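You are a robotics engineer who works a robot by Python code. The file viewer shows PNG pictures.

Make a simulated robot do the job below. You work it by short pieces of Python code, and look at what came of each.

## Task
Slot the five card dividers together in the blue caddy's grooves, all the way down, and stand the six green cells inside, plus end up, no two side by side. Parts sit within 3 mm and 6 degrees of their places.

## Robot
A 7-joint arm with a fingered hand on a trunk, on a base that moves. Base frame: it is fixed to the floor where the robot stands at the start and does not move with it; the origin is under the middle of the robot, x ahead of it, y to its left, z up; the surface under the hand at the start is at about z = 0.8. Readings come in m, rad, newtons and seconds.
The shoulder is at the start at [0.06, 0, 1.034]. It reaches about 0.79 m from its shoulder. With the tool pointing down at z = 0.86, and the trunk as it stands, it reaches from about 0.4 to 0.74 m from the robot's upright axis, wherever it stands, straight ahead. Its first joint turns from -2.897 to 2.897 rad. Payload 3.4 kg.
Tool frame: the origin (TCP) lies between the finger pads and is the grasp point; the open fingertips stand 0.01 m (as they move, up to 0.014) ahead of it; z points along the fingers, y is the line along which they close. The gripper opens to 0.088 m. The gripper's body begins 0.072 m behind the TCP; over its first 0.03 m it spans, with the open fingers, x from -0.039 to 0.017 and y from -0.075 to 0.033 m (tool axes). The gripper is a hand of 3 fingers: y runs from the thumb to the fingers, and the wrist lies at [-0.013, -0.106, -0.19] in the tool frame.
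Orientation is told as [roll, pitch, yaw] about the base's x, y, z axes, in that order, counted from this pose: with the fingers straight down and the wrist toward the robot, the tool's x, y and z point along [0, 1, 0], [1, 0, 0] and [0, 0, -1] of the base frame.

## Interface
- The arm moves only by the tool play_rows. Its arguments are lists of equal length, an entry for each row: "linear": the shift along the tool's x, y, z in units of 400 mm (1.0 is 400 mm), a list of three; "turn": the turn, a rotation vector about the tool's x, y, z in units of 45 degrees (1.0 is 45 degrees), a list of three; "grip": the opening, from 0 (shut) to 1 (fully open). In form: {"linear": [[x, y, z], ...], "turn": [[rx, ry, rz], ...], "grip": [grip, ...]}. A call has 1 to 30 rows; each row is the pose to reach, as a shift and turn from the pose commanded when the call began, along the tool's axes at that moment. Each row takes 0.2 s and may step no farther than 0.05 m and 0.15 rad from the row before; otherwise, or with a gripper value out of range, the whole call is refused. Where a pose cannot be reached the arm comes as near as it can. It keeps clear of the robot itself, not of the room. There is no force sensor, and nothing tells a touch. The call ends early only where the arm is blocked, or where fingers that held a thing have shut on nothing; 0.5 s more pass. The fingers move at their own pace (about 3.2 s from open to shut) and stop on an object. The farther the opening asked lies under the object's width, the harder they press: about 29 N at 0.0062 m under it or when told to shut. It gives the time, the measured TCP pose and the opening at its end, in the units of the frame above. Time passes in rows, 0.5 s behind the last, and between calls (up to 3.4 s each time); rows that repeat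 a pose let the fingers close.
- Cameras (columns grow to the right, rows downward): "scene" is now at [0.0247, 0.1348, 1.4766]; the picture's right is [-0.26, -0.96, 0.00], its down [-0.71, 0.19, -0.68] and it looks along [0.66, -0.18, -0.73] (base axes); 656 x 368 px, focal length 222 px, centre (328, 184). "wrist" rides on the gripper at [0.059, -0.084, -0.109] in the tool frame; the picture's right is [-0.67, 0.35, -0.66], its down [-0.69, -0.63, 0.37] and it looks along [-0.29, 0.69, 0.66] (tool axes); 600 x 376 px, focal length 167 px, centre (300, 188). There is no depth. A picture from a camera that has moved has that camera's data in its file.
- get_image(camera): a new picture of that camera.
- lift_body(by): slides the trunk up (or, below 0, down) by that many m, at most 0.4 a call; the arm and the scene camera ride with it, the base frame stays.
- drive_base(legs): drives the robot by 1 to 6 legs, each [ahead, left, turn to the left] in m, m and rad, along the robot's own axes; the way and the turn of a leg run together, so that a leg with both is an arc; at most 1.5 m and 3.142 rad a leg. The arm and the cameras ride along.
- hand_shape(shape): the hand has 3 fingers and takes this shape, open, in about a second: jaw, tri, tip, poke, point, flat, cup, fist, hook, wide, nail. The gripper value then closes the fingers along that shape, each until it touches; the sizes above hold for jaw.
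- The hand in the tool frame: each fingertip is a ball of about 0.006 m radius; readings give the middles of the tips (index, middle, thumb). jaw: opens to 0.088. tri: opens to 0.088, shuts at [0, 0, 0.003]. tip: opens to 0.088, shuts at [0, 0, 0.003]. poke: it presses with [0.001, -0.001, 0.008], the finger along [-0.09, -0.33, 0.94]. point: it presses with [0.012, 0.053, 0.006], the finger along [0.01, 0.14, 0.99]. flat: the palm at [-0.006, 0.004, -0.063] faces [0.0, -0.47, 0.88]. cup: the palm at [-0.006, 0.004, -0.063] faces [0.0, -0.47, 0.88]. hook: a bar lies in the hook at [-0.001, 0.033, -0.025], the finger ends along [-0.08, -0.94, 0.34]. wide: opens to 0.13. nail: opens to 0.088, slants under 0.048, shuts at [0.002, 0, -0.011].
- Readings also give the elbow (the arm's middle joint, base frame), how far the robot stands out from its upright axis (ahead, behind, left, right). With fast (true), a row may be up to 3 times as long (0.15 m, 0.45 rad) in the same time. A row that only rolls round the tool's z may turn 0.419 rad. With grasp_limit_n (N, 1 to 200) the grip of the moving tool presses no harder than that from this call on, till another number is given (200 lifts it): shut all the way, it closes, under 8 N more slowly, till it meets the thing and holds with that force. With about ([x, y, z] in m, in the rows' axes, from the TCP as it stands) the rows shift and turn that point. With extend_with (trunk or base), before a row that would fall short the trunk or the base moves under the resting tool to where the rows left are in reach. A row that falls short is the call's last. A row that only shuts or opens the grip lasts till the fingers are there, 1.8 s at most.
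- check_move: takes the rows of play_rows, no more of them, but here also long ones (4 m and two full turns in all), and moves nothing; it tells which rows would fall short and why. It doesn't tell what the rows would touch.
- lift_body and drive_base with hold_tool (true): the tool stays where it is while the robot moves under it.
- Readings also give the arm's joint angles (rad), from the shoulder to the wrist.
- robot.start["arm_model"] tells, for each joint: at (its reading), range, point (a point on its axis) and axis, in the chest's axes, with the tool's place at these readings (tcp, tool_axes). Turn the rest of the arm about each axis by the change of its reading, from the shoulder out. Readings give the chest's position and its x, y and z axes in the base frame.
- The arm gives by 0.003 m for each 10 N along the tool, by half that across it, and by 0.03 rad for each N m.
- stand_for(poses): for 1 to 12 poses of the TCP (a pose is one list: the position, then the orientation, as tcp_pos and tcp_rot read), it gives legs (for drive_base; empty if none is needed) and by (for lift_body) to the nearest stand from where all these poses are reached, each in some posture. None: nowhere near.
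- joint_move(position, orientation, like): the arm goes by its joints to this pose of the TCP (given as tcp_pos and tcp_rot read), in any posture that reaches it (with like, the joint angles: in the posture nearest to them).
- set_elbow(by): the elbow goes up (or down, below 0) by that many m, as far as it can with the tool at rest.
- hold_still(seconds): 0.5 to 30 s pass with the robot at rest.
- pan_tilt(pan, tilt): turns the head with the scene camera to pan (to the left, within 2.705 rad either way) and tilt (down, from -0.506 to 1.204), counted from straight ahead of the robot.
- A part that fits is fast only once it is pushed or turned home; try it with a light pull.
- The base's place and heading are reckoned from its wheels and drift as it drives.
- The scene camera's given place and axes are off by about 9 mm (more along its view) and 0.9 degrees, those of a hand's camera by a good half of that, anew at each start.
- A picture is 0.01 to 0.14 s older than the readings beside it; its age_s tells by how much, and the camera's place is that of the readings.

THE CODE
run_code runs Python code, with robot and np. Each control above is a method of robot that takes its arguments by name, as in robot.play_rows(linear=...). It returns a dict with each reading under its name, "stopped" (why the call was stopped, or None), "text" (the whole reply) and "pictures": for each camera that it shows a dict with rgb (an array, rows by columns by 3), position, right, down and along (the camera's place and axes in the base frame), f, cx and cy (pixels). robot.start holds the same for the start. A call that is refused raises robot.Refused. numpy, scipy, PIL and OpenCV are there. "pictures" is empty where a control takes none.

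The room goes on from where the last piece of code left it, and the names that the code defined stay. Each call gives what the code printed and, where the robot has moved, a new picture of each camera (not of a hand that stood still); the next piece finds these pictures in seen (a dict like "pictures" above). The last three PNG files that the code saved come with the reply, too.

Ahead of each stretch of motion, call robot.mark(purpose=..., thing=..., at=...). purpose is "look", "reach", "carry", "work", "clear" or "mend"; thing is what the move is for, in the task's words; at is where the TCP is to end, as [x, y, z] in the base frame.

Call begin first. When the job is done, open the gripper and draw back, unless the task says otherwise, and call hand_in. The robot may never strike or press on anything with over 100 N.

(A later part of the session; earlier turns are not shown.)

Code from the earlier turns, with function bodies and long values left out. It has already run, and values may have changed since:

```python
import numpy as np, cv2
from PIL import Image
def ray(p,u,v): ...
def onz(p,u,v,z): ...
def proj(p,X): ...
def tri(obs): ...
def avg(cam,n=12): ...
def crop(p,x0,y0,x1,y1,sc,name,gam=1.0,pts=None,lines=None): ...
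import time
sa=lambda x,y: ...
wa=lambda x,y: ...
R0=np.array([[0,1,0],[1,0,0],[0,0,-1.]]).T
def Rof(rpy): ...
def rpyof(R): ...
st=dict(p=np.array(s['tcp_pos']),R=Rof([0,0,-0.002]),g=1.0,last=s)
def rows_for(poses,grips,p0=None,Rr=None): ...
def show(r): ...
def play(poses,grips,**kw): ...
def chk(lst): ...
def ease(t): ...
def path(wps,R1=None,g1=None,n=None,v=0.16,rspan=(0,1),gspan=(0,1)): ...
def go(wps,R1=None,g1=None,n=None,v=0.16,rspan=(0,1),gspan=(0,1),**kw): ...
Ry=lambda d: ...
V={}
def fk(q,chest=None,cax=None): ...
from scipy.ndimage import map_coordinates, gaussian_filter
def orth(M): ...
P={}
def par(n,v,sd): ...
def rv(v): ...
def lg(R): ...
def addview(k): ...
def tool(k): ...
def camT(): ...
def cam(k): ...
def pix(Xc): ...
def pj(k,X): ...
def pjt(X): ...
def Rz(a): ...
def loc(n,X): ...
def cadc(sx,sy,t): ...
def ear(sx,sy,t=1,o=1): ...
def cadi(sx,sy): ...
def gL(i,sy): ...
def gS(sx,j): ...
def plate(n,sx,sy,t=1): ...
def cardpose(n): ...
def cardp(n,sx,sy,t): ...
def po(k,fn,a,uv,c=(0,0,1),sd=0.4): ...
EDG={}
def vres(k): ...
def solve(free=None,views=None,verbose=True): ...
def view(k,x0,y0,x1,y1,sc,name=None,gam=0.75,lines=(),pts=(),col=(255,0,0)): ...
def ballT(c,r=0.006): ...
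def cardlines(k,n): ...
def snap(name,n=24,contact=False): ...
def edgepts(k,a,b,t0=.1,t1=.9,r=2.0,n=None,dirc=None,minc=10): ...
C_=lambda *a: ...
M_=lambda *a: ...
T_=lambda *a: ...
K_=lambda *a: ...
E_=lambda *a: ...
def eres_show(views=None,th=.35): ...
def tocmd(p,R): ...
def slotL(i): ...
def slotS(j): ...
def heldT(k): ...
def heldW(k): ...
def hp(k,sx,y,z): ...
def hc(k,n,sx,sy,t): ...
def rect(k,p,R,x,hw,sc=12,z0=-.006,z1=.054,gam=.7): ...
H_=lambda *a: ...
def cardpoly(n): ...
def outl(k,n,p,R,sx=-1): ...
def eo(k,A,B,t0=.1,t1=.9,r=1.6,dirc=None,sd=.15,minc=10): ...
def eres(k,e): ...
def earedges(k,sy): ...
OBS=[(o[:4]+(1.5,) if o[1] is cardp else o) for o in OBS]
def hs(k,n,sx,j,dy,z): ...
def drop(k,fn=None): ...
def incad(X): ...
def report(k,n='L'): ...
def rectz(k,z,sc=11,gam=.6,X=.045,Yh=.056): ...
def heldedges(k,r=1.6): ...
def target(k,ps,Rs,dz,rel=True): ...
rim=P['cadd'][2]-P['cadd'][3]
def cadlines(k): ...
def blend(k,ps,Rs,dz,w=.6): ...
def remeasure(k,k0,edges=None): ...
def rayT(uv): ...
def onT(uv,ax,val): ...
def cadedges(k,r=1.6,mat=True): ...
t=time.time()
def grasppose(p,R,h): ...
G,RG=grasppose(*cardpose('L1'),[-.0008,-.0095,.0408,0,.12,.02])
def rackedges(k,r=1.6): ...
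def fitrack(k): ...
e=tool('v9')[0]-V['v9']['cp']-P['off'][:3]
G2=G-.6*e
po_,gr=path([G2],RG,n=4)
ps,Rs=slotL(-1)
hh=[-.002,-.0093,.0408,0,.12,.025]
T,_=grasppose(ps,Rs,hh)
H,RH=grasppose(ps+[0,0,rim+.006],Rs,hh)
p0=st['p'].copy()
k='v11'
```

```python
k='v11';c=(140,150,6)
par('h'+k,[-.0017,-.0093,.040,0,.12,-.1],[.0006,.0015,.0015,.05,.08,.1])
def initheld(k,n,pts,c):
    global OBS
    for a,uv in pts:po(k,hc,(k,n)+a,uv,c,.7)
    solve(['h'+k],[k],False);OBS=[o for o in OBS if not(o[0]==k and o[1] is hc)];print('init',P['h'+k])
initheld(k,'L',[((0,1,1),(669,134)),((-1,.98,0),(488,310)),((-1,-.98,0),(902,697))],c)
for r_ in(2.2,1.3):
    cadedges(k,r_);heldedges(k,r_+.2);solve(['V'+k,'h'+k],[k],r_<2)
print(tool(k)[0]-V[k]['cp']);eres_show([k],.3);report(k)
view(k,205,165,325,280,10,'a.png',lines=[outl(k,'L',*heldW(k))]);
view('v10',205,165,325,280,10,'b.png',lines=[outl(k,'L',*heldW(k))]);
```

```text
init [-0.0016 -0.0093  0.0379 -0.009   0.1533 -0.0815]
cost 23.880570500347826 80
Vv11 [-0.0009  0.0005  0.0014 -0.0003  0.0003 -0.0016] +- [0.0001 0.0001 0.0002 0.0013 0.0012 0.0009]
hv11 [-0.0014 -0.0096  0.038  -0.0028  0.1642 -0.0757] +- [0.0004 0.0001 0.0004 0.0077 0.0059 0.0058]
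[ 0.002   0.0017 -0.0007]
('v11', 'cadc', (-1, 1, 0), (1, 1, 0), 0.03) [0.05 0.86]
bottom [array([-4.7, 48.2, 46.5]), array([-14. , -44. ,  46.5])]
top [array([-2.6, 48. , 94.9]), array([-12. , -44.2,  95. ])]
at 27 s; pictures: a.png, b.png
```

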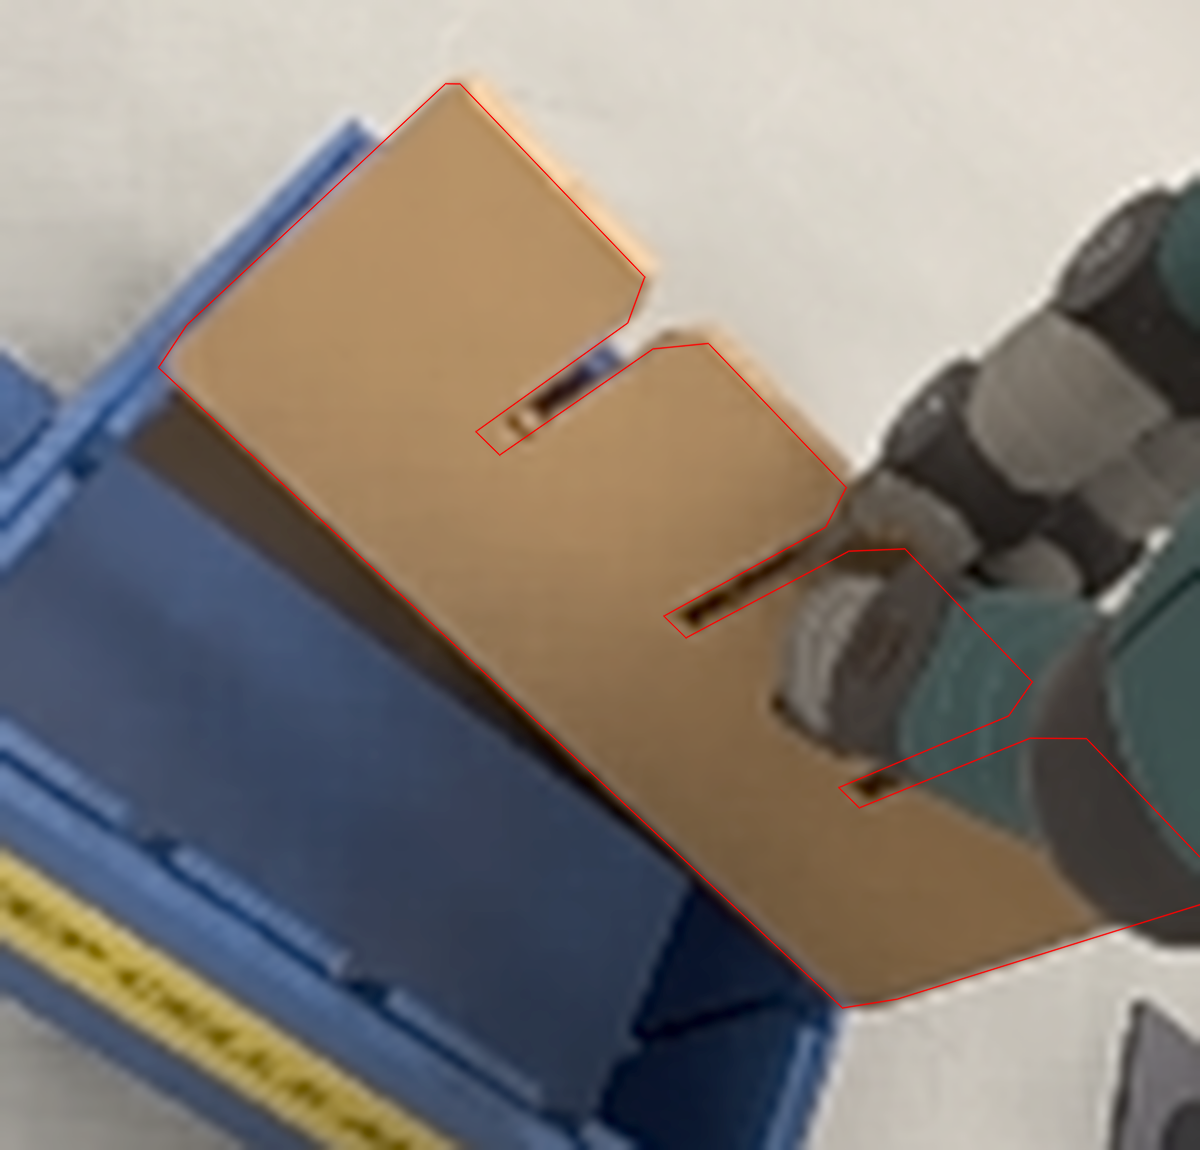

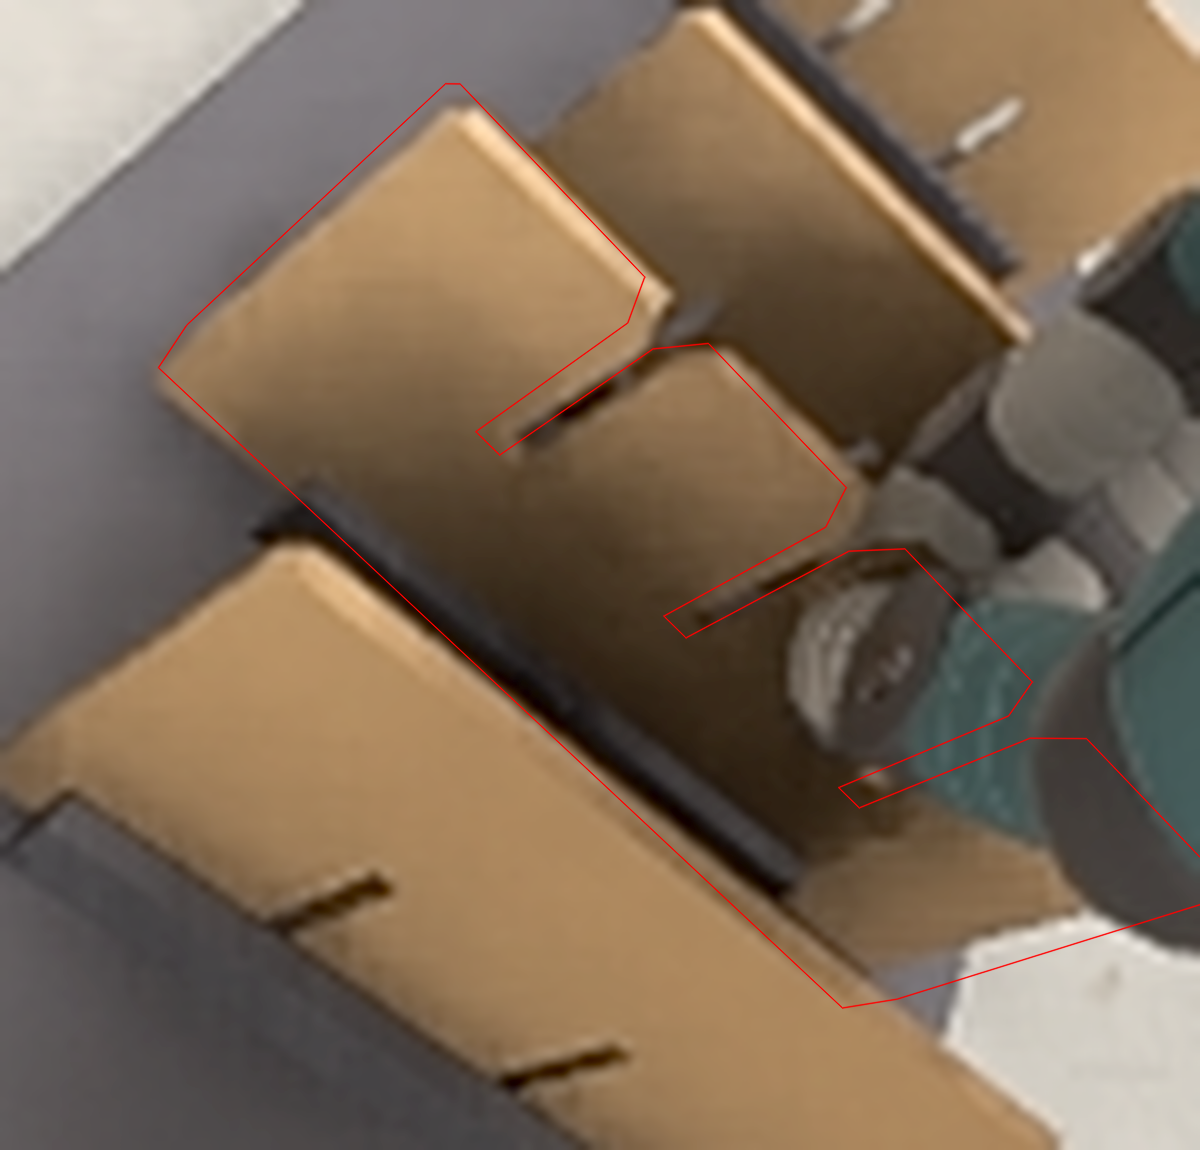

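```python
H,RH=blend('v11',ps,Rs,rim+.002,.75);print(H,rpyof(RH))
r=go([H],RH,n=4)
remeasure('v12','v11')
view('v12',205,165,325,280,10,'b.png');
```

```text
[0.4897 0.0726 0.8838] [-0.003  -0.1629 -0.0598]
stopped None t 28.6 pos [0.4898, 0.0729, 0.8823] rot [-0.004, -0.165, -0.053] w 0.0
  cmd [0.4897 0.0726 0.8838] [-0.003  -0.1629 -0.0598] err mm [ 0.1  0.3 -1.5] q [-1.426, 0.684, -1.311, 2.286, -1.04, -0.333, 1.651]
  tips [[0.0027, 0.0037, 0.0026], [-0.0081, 0.0035, 0.0035], [-0.0001, -0.0054, 0.0019]] chest [0.0006, 0.0001, 1.0365] base [-0.0036, -0.005, -0.002]
cam in tool [ 0.0571 -0.0824 -0.1101] [-0.6697  0.3481 -0.656 ] [-0.2871  0.6933  0.6609]
none ('v12', 'hc', ('v12', 'L', 1, 1, 0), ('v12', 'L', 1, 1, 1), 0.76)
[ 0.0009  0.0001  0.001   0.0014  0.0016 -0.0017] [-0.0013 -0.0098  0.0379 -0.0127  0.1661 -0.0798] [ 0.001   0.0004 -0.0005]
bottom [array([-11.6,  45.2,  39.7]), array([-11.8, -47.4,  40.5])]
top [array([-11.5,  45.7,  88.2]), array([-11.7, -47. ,  89. ])]
at 29 s; pictures: scene, wrist, a.png, b.png
```

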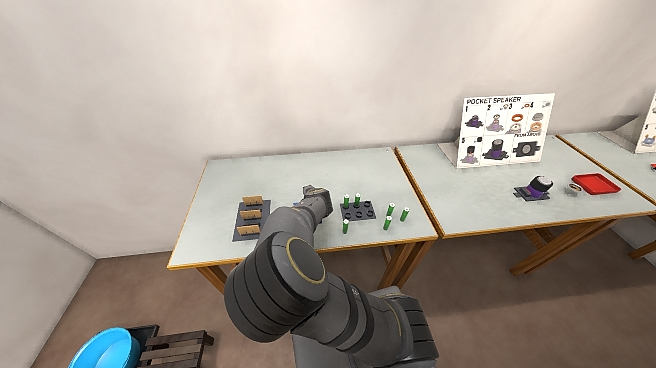

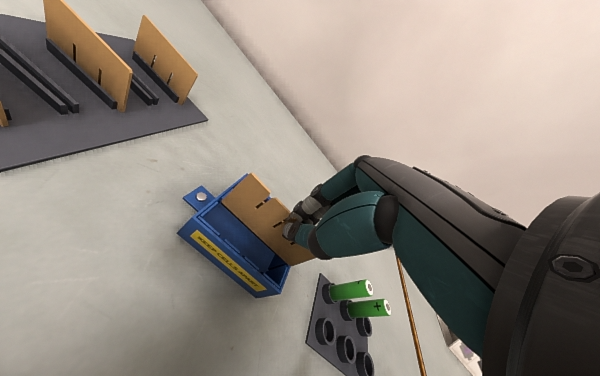

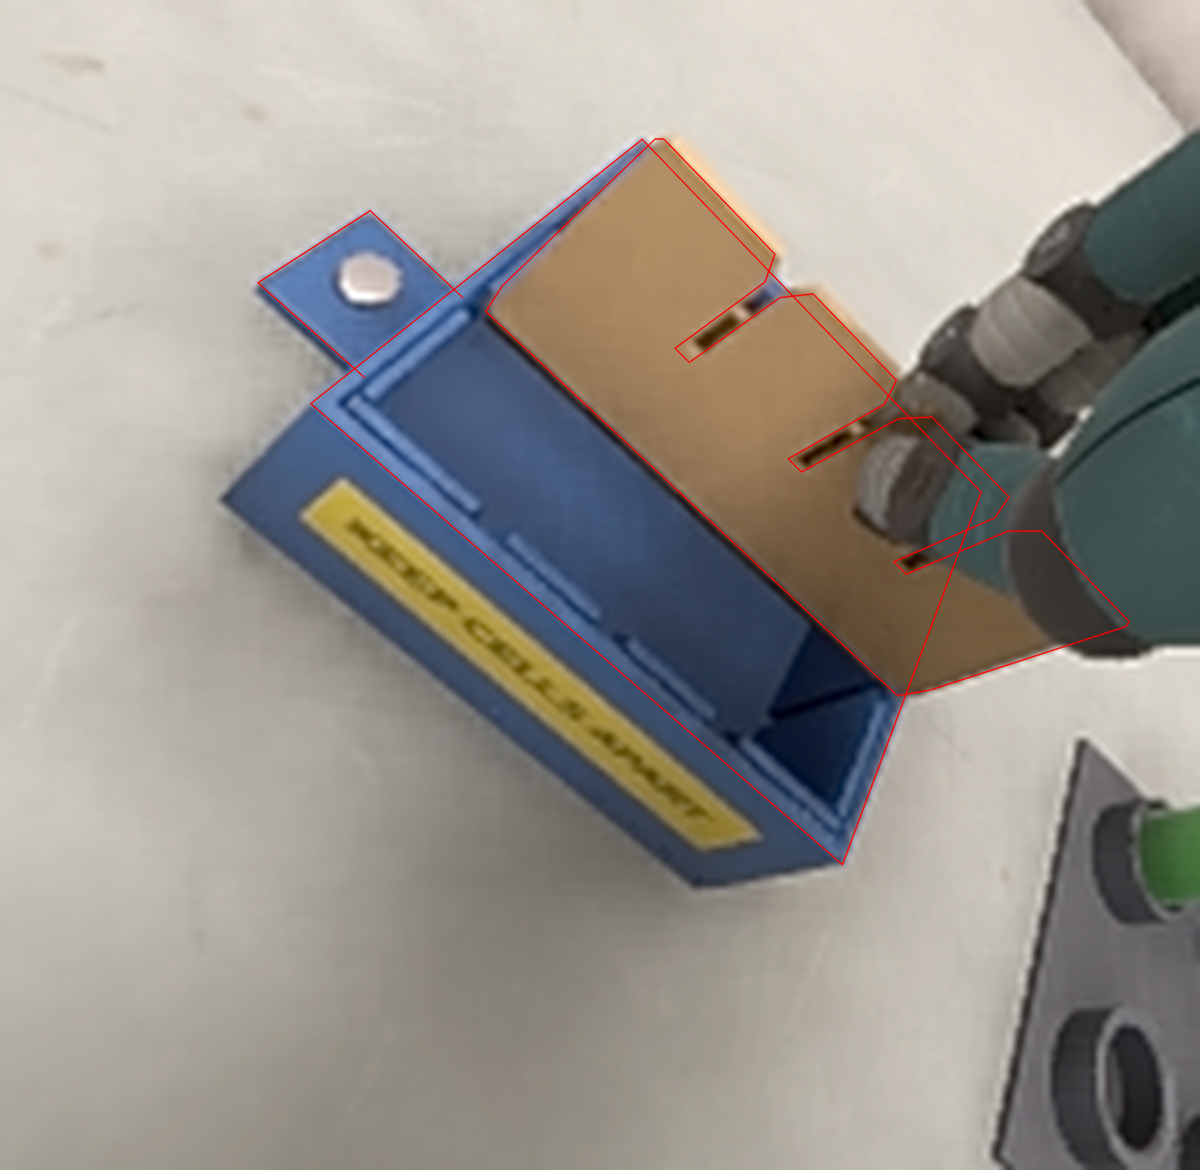

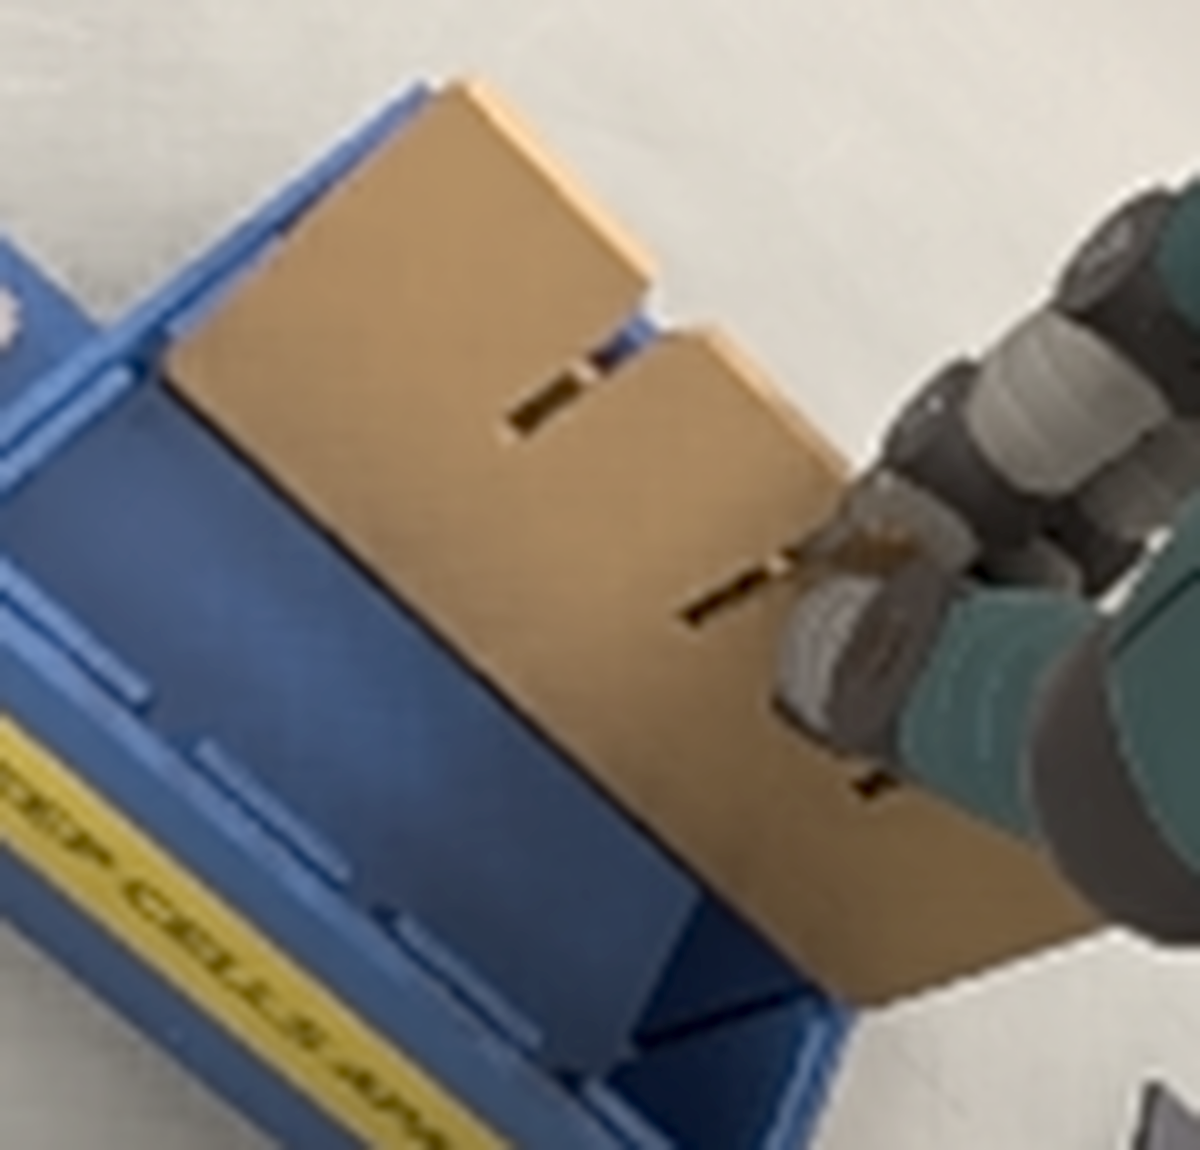

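```python
print(st['last']['elbow'])
d=Rs@[.0002,.0008,0];H=st['p']+d+[0,0,-(.0401-.0046-.0075)]
r=go([st['p']+d+[0,0,-.003],H],n=8)
remeasure('v13','v12')
```

```text
[0.1201, 0.1647, 1.2308]
stopped None t 30.8 pos [0.4889, 0.0745, 0.8553] rot [-0.003, -0.165, -0.053] w 0.0
  cmd [0.49   0.0733 0.8558] [-0.003  -0.1629 -0.0598] err mm [-1.1  1.2 -0.5] q [-1.388, 0.824, -1.251, 2.29, -0.871, -0.422, 1.595]
  tips [[0.0035, 0.0052, 0.0034], [-0.0095, 0.0049, 0.0032], [-0.001, -0.0045, 0.0022]] chest [0.0006, 0.0001, 1.0365] base [-0.0036, -0.005, -0.002]
cam in tool [ 0.0583 -0.0836 -0.1102] [-0.669   0.3464 -0.6578] [-0.2881  0.6947  0.6589]
none ('v13', 'hc', ('v13', 'L', -1, 1, 1), ('v13', 'L', -1, -1, 1), 0.04)
none ('v13', 'hc', ('v13', 'L', -1, 1, 1), ('v13', 'L', -1, -1, 1), 0.04)
[ 0.0012 -0.0002  0.      0.0019  0.0021 -0.0013] [-0.0009 -0.0112  0.0378 -0.0923  0.2455 -0.133 ] [ 0.0001  0.0009 -0.0005]
('v13', 'hc', ('v13', 'L', 1, 1, 0), ('v13', 'L', 1, 1, 1), 0.76) [-1.   -0.11]
('v13', 'hc', ('v13', 'L', 1, 1, 0), ('v13', 'L', 1, 1, 1), 0.2) [0.68 1.17]
bottom [array([-11.7,  44.8,   7.6]), array([-17. , -47.4,  15.7])]
top [array([-7.8, 48.8, 55.7]), array([-13. , -43.4,  63.8])]
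at 31 s; pictures: scene, wrist, a.png
```

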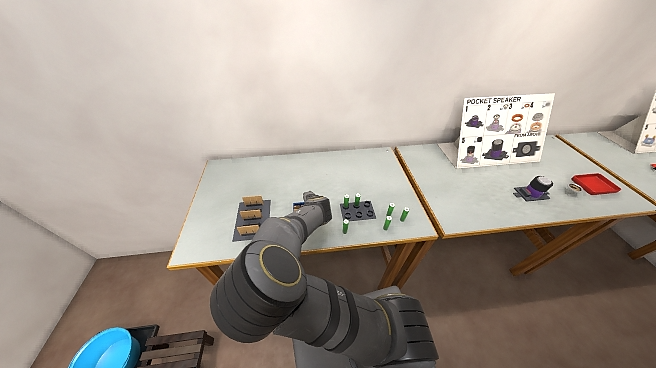

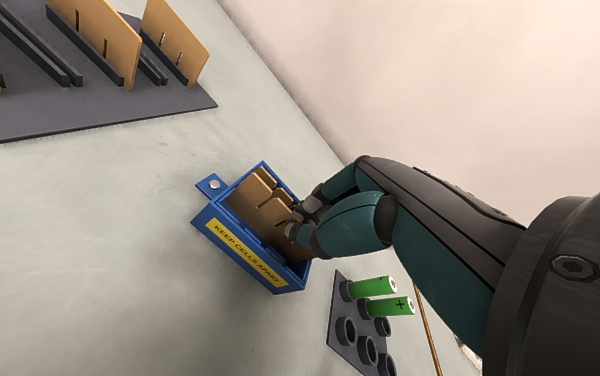

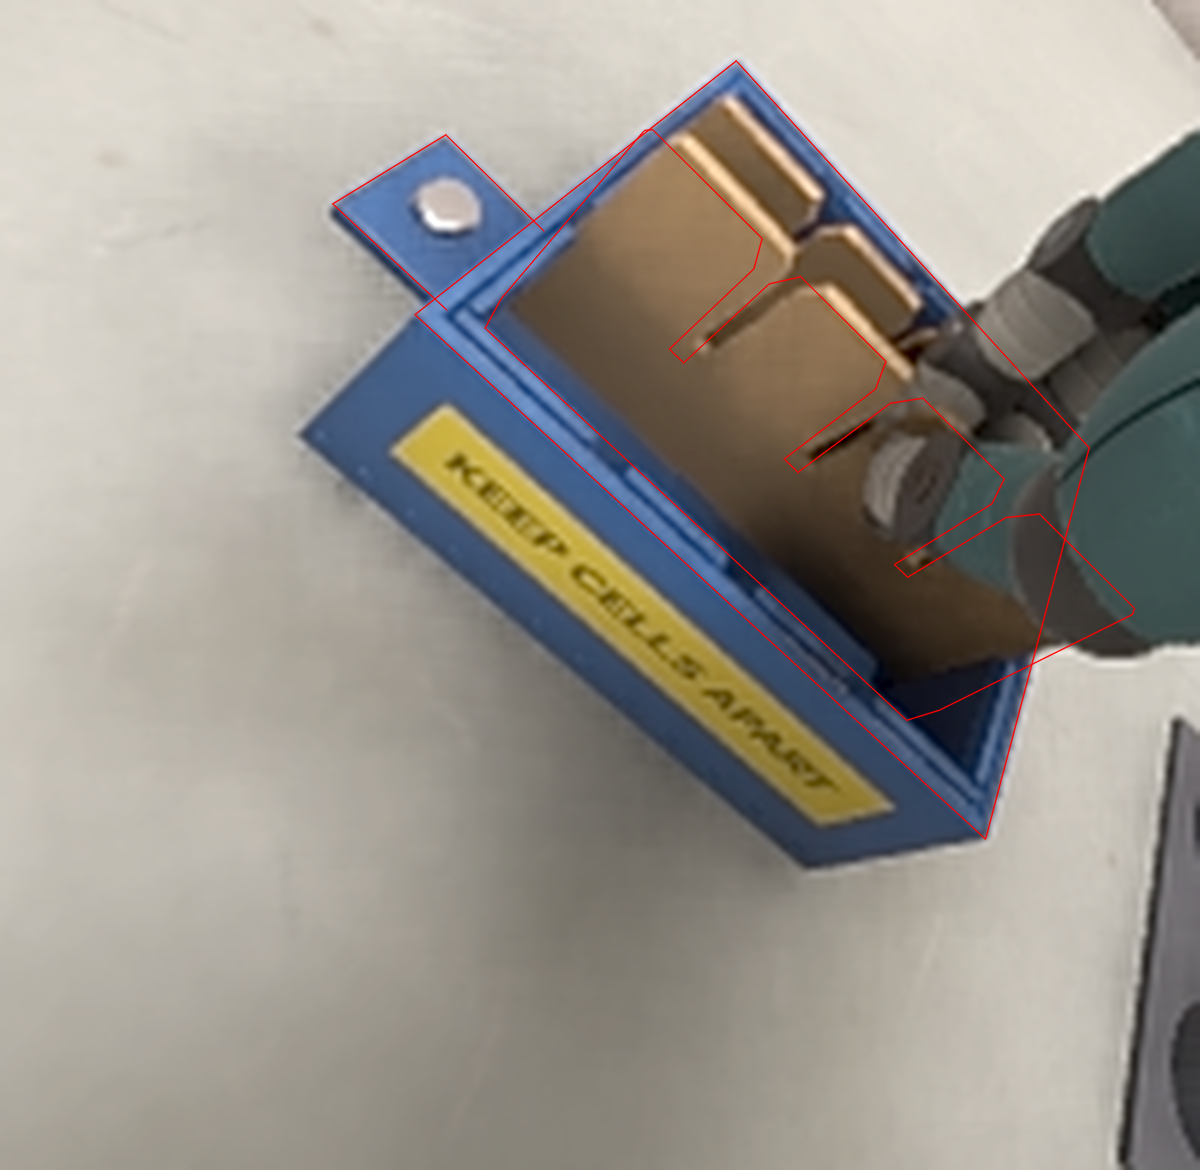

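```python
drop('v13',('hc',));P.pop('hv13')
p0=st['p'].copy()
robot.mark(purpose='clear',thing='near long card divider',at=(p0+[0,0,.03]).tolist())
r=play([(p0,st['R'])],[0.115])
k='v14';snap(k,contact=True)
for r_ in(2.2,1.3):cadedges(k,r_);solve(['V'+k],[k],False)
a=view('v13',205,155,325,280,6,lines=[outl('v13','L',ps+[0,0,.0075],Rs)])
b=view(k,205,155,325,280,6,lines=[outl(k,'L',ps,Rs)])
Image.fromarray(np.hstack([a,b])).save('a.png')
def chkp(poses):
    r=robot.check_move(**rows_for(poses,[st['g']]*len(poses))); print(r['text'])
hs_=[-.0015,.002,.0405,0,.13,-.03]
for sg in(1,-1):
    a,A=cardpose('S1');b,B=slotS(0);B=Rz(P['cad'][2]+sg*np.pi/2)
    chkp([grasppose(a+[0,0,.03],A,hs_),grasppose(a,A,hs_),grasppose(a+[0,0,.06],A,hs_),grasppose(b+[0,0,.06],B,hs_),grasppose(b+[0,0,.01],B,hs_)])
```

```text
stopped None t 32.3 pos [0.4889, 0.0743, 0.8553] rot [-0.003, -0.165, -0.053] w 0.0091
  cmd [0.49   0.0733 0.8558] [-0.003  -0.1629 -0.0598] err mm [-1.1  1.  -0.5] q [-1.388, 0.824, -1.253, 2.29, -0.871, -0.422, 1.595]
  tips [[0.005, 0.0114, 0.0037], [-0.0098, 0.011, 0.0029], [-0.0003, -0.0118, 0.0031]] chest [0.0006, 0.0001, 1.0365] base [-0.0036, -0.005, -0.002]
cam in tool [ 0.0583 -0.0836 -0.1102] [-0.6688  0.3466 -0.6577] [-0.288   0.6947  0.6589]
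every row is in reach
fingertips at the last pose, as now bent (base frame): [[0.497, 0.095, 0.857], [0.512, 0.094, 0.858], [0.501, 0.072, 0.855]]
every row is in reach
fingertips at the last pose, as now bent (base frame): [[0.509, 0.069, 0.857], [0.494, 0.071, 0.858], [0.505, 0.092, 0.855]]
at 32 s; pictures: scene, wrist, a.png
```

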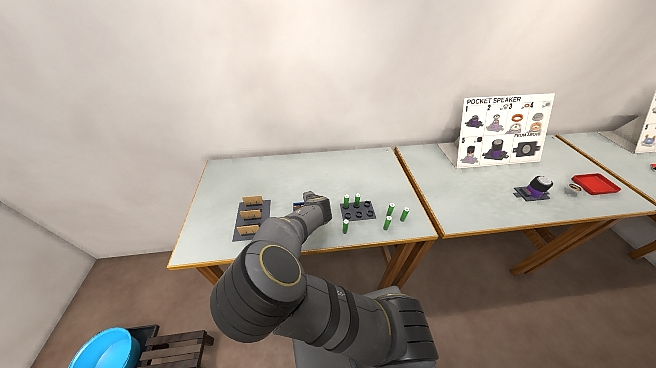

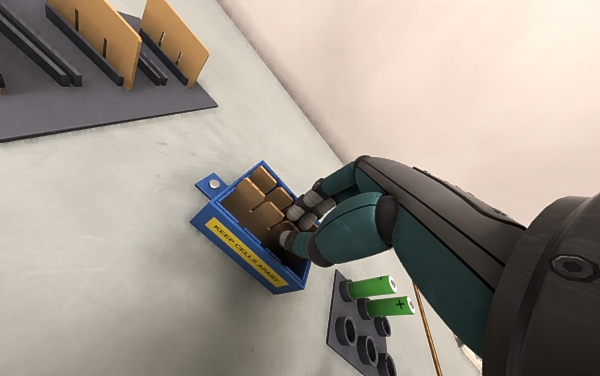

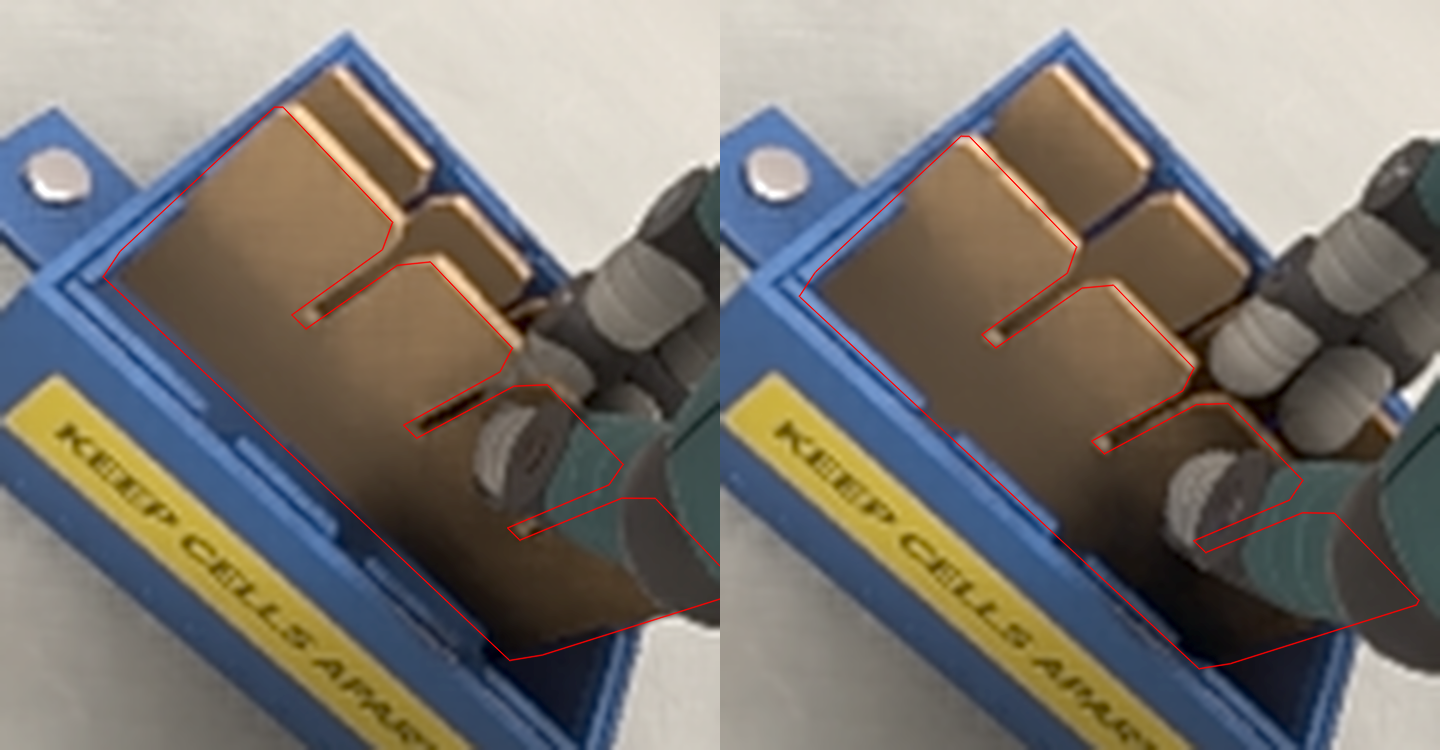

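```python
PS={}
def topfit(k,n,t0=.1,t1=.9):
    out=[]
    sv=P[n].copy()
    best=None
    for tl in np.arange(-.12,.121,.004):
        P[n][3]=tl
        u=np.linspace(t0,t1,30)[:,None]
        def line(sx,t): 
            q=pj(k,cardp(n,sx,1,t)*(1-u)+cardp(n,sx,-1,t)*u);return map_coordinates(V[k]['rgbf'][...,0]-.5*V[k]['rgbf'][...,2],[q[:,1]-.5,q[:,0]-.5],order=1).mean()
        sc=line(0,1)-line(-1,.98)*.5-line(2.5,1)*.5
        if best is None or sc>best[0]:best=(sc,tl)
    P[n]=sv;return best
for k,n,a,b in[('v9','S1',.1,.9),('v9','S2',.05,.4),('v9','S3',.05,.7),('v12','S2',.3,.9),('v12','S3',.1,.9),('v14','S3',.4,.9)]:print(k,n,topfit(k,n,a,b))
fitrack('v10');print(topfit('v10','S1'),topfit('v10','S2',.05,.5))
view('v12',0,0,220,180,5,'a.png',lines=sum([cardlines('v12',n) for n in('S2','S3')],[]));
```

```text
v9 S1 (np.float64(39.96508762126655), np.float64(1.1102230246251565e-16))
v9 S2 (np.float64(70.0307555131547), np.float64(1.1102230246251565e-16))
v9 S3 (np.float64(12.68227971297334), np.float64(0.08800000000000019))
v12 S2 (np.float64(60.73342433240903), np.float64(-0.0039999999999998925))
v12 S3 (np.float64(16.536026563372673), np.float64(0.07600000000000018))
v14 S3 (np.float64(14.357413284833811), np.float64(0.08400000000000019))
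tool-cmd [-0.2  0.  -2.3]
(np.float64(33.0891586201708), np.float64(-0.0119999999999999)) (np.float64(80.08447234559026), np.float64(0.004000000000000115))
at 32 s; pictures: a.png
```

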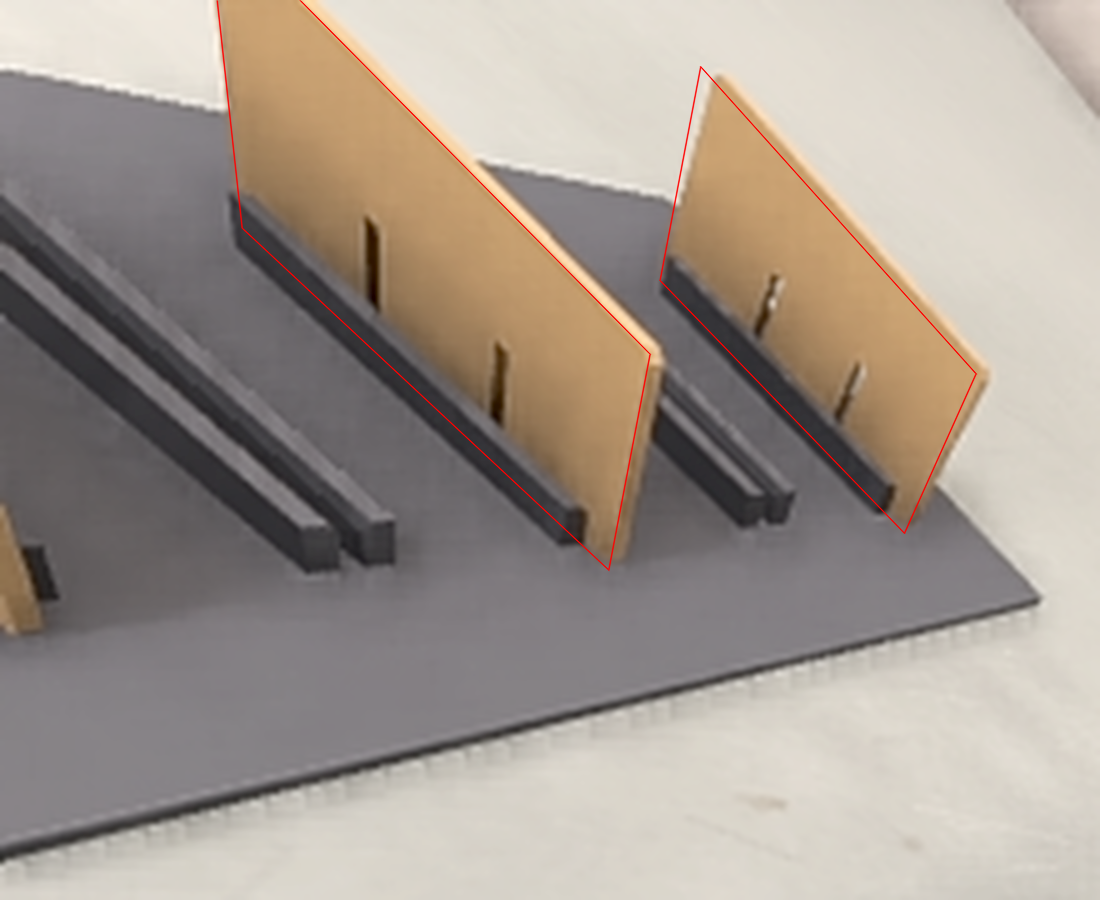

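```python
hs_=[-.0015,.0023,.0412,0,.13,-.02]
G,RG=grasppose(*cardpose('S1'),hs_);p0=st['p'].copy()
robot.mark(purpose='reach',thing='near short card divider',at=G.tolist())
po_,gr=path([p0+[0,0,.014],p0+[-.002,.03,.032],G+[0,-.03,.04],G+[0,0,.02],G],RG,n=14,rspan=(.1,.75))
gr=[.115]*3+[.17]*11
r=play(po_+[po_[-1]]*2,gr+[.17,0],grasp_limit_n=18)
k='v15';snap(k,12,True);fitrack(k)
view(k,150,130,400,340,5,'a.png',lines=cardlines(k,'S1'));
```

```text
stopped None t 36.8 pos [0.4758, 0.2894, 0.8469] rot [-0.002, -0.131, -0.113] w 0.0001
  cmd [0.4774 0.2892 0.8495] [-0.0025 -0.1302 -0.1154] err mm [-1.6  0.2 -2.6] q [-1.274, 0.689, -0.579, 1.808, -0.817, 0.389, 1.717]
  tips [[0.001, 0.0044, 0.0034], [-0.0101, 0.0049, 0.0029], [-0.0009, -0.0049, 0.0022]] chest [0.0006, 0.0002, 1.036] base [-0.0036, -0.005, -0.002]
cam in tool [ 0.0586 -0.0828 -0.1102] [-0.6676  0.349  -0.6577] [-0.286   0.6954  0.6594]
tool-cmd [-1.   0.5 -1.4]
('v15', 'cadc', (1, 1, 1), (1, -1, 1), 0.2) [-0.01  0.99]
at 37 s; pictures: scene, wrist, a.png
```

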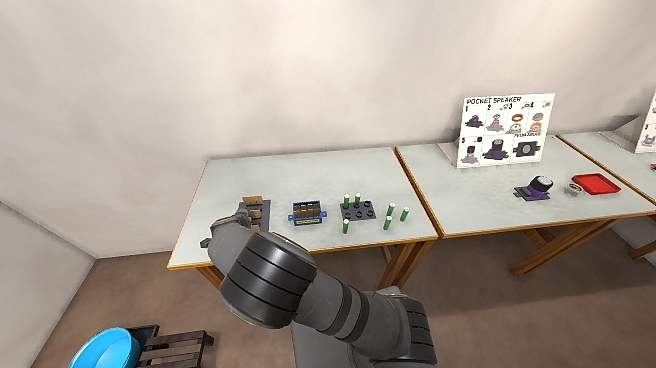

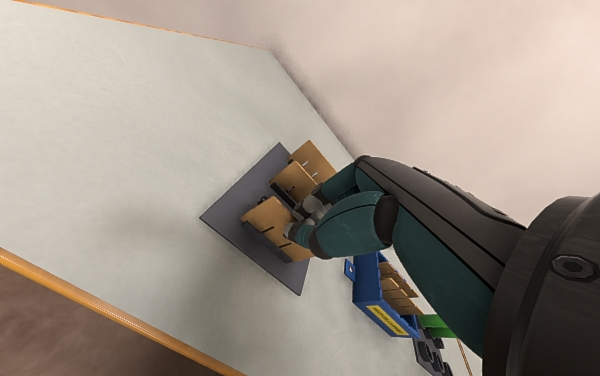

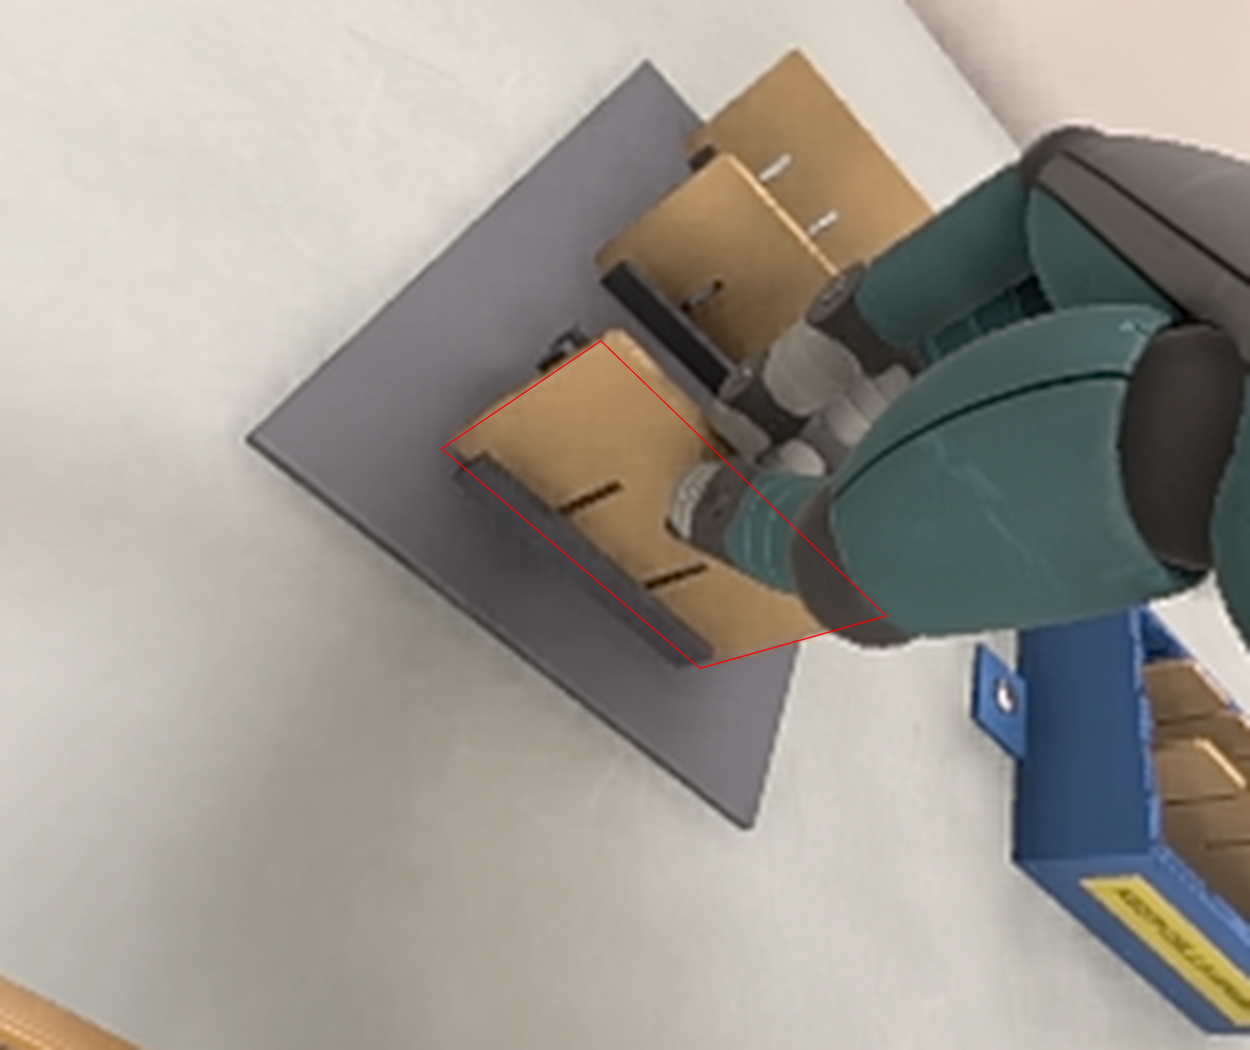

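```python
EDG.pop(('v15', 'cadc', (1, 1, 1), (1, -1, 1), 0.2))
def carryS(j,name,hh):
    global ps,Rs
    ps,Rs=slotS(j);T,_=grasppose(ps+[0,0,.014],Rs,hh);H,RH=grasppose(ps+[0,0,P['card'][2]+.007],Rs,hh)
    robot.mark(purpose='carry',thing=name,at=T.tolist())
    p0=st['p'].copy();d=H-p0;d[2]=0;d/=np.linalg.norm(d)
    return go([p0+[0,0,0.02],p0+d*.02+[0,0,0.058],H-d*.04+[0,0,0.012],H],RH,n=23,rspan=(.2,1))
hh=[-.0015,.0023,.0395,0,.15,-.07]
r=carryS(1,'near short card divider',hh)
k='v16';snap(k);par('h'+k,hh,[.0006,.0015,.0015,.05,.08,.1])
def longlines(k): return [outl(k,'L',*slotL(i)) for i in(1,-1)]
view(k,140,130,360,345,5,'a.png',lines=cadlines(k)[1:]+[outl(k,'S',*heldW(k))]+longlines(k));
view(k,200,170,330,300,9,'b.png');
```

```text
stopped None t 42.2 pos [0.5043, 0.1065, 0.9038] rot [-0.007, -0.15, 1.505] w 0.0
  cmd [0.5038 0.1055 0.9053] [-0.0053 -0.1487  1.5051] err mm [ 0.5  1.  -1.5] q [0.939, 1.365, 1.518, 1.59, -0.688, 1.042, -1.077]
  tips [[0.0042, 0.0039, 0.0036], [-0.0085, 0.0052, 0.0034], [-0.0009, -0.0049, 0.0022]] chest [-0.0004, 0.0005, 1.0352] base [-0.0036, -0.005, -0.002]
cam in tool [ 0.0581 -0.0848 -0.1114] [-0.6696  0.3487 -0.6558] [-0.2837  0.696   0.6597]
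at 42 s; pictures: scene, wrist, a.png, b.png
```

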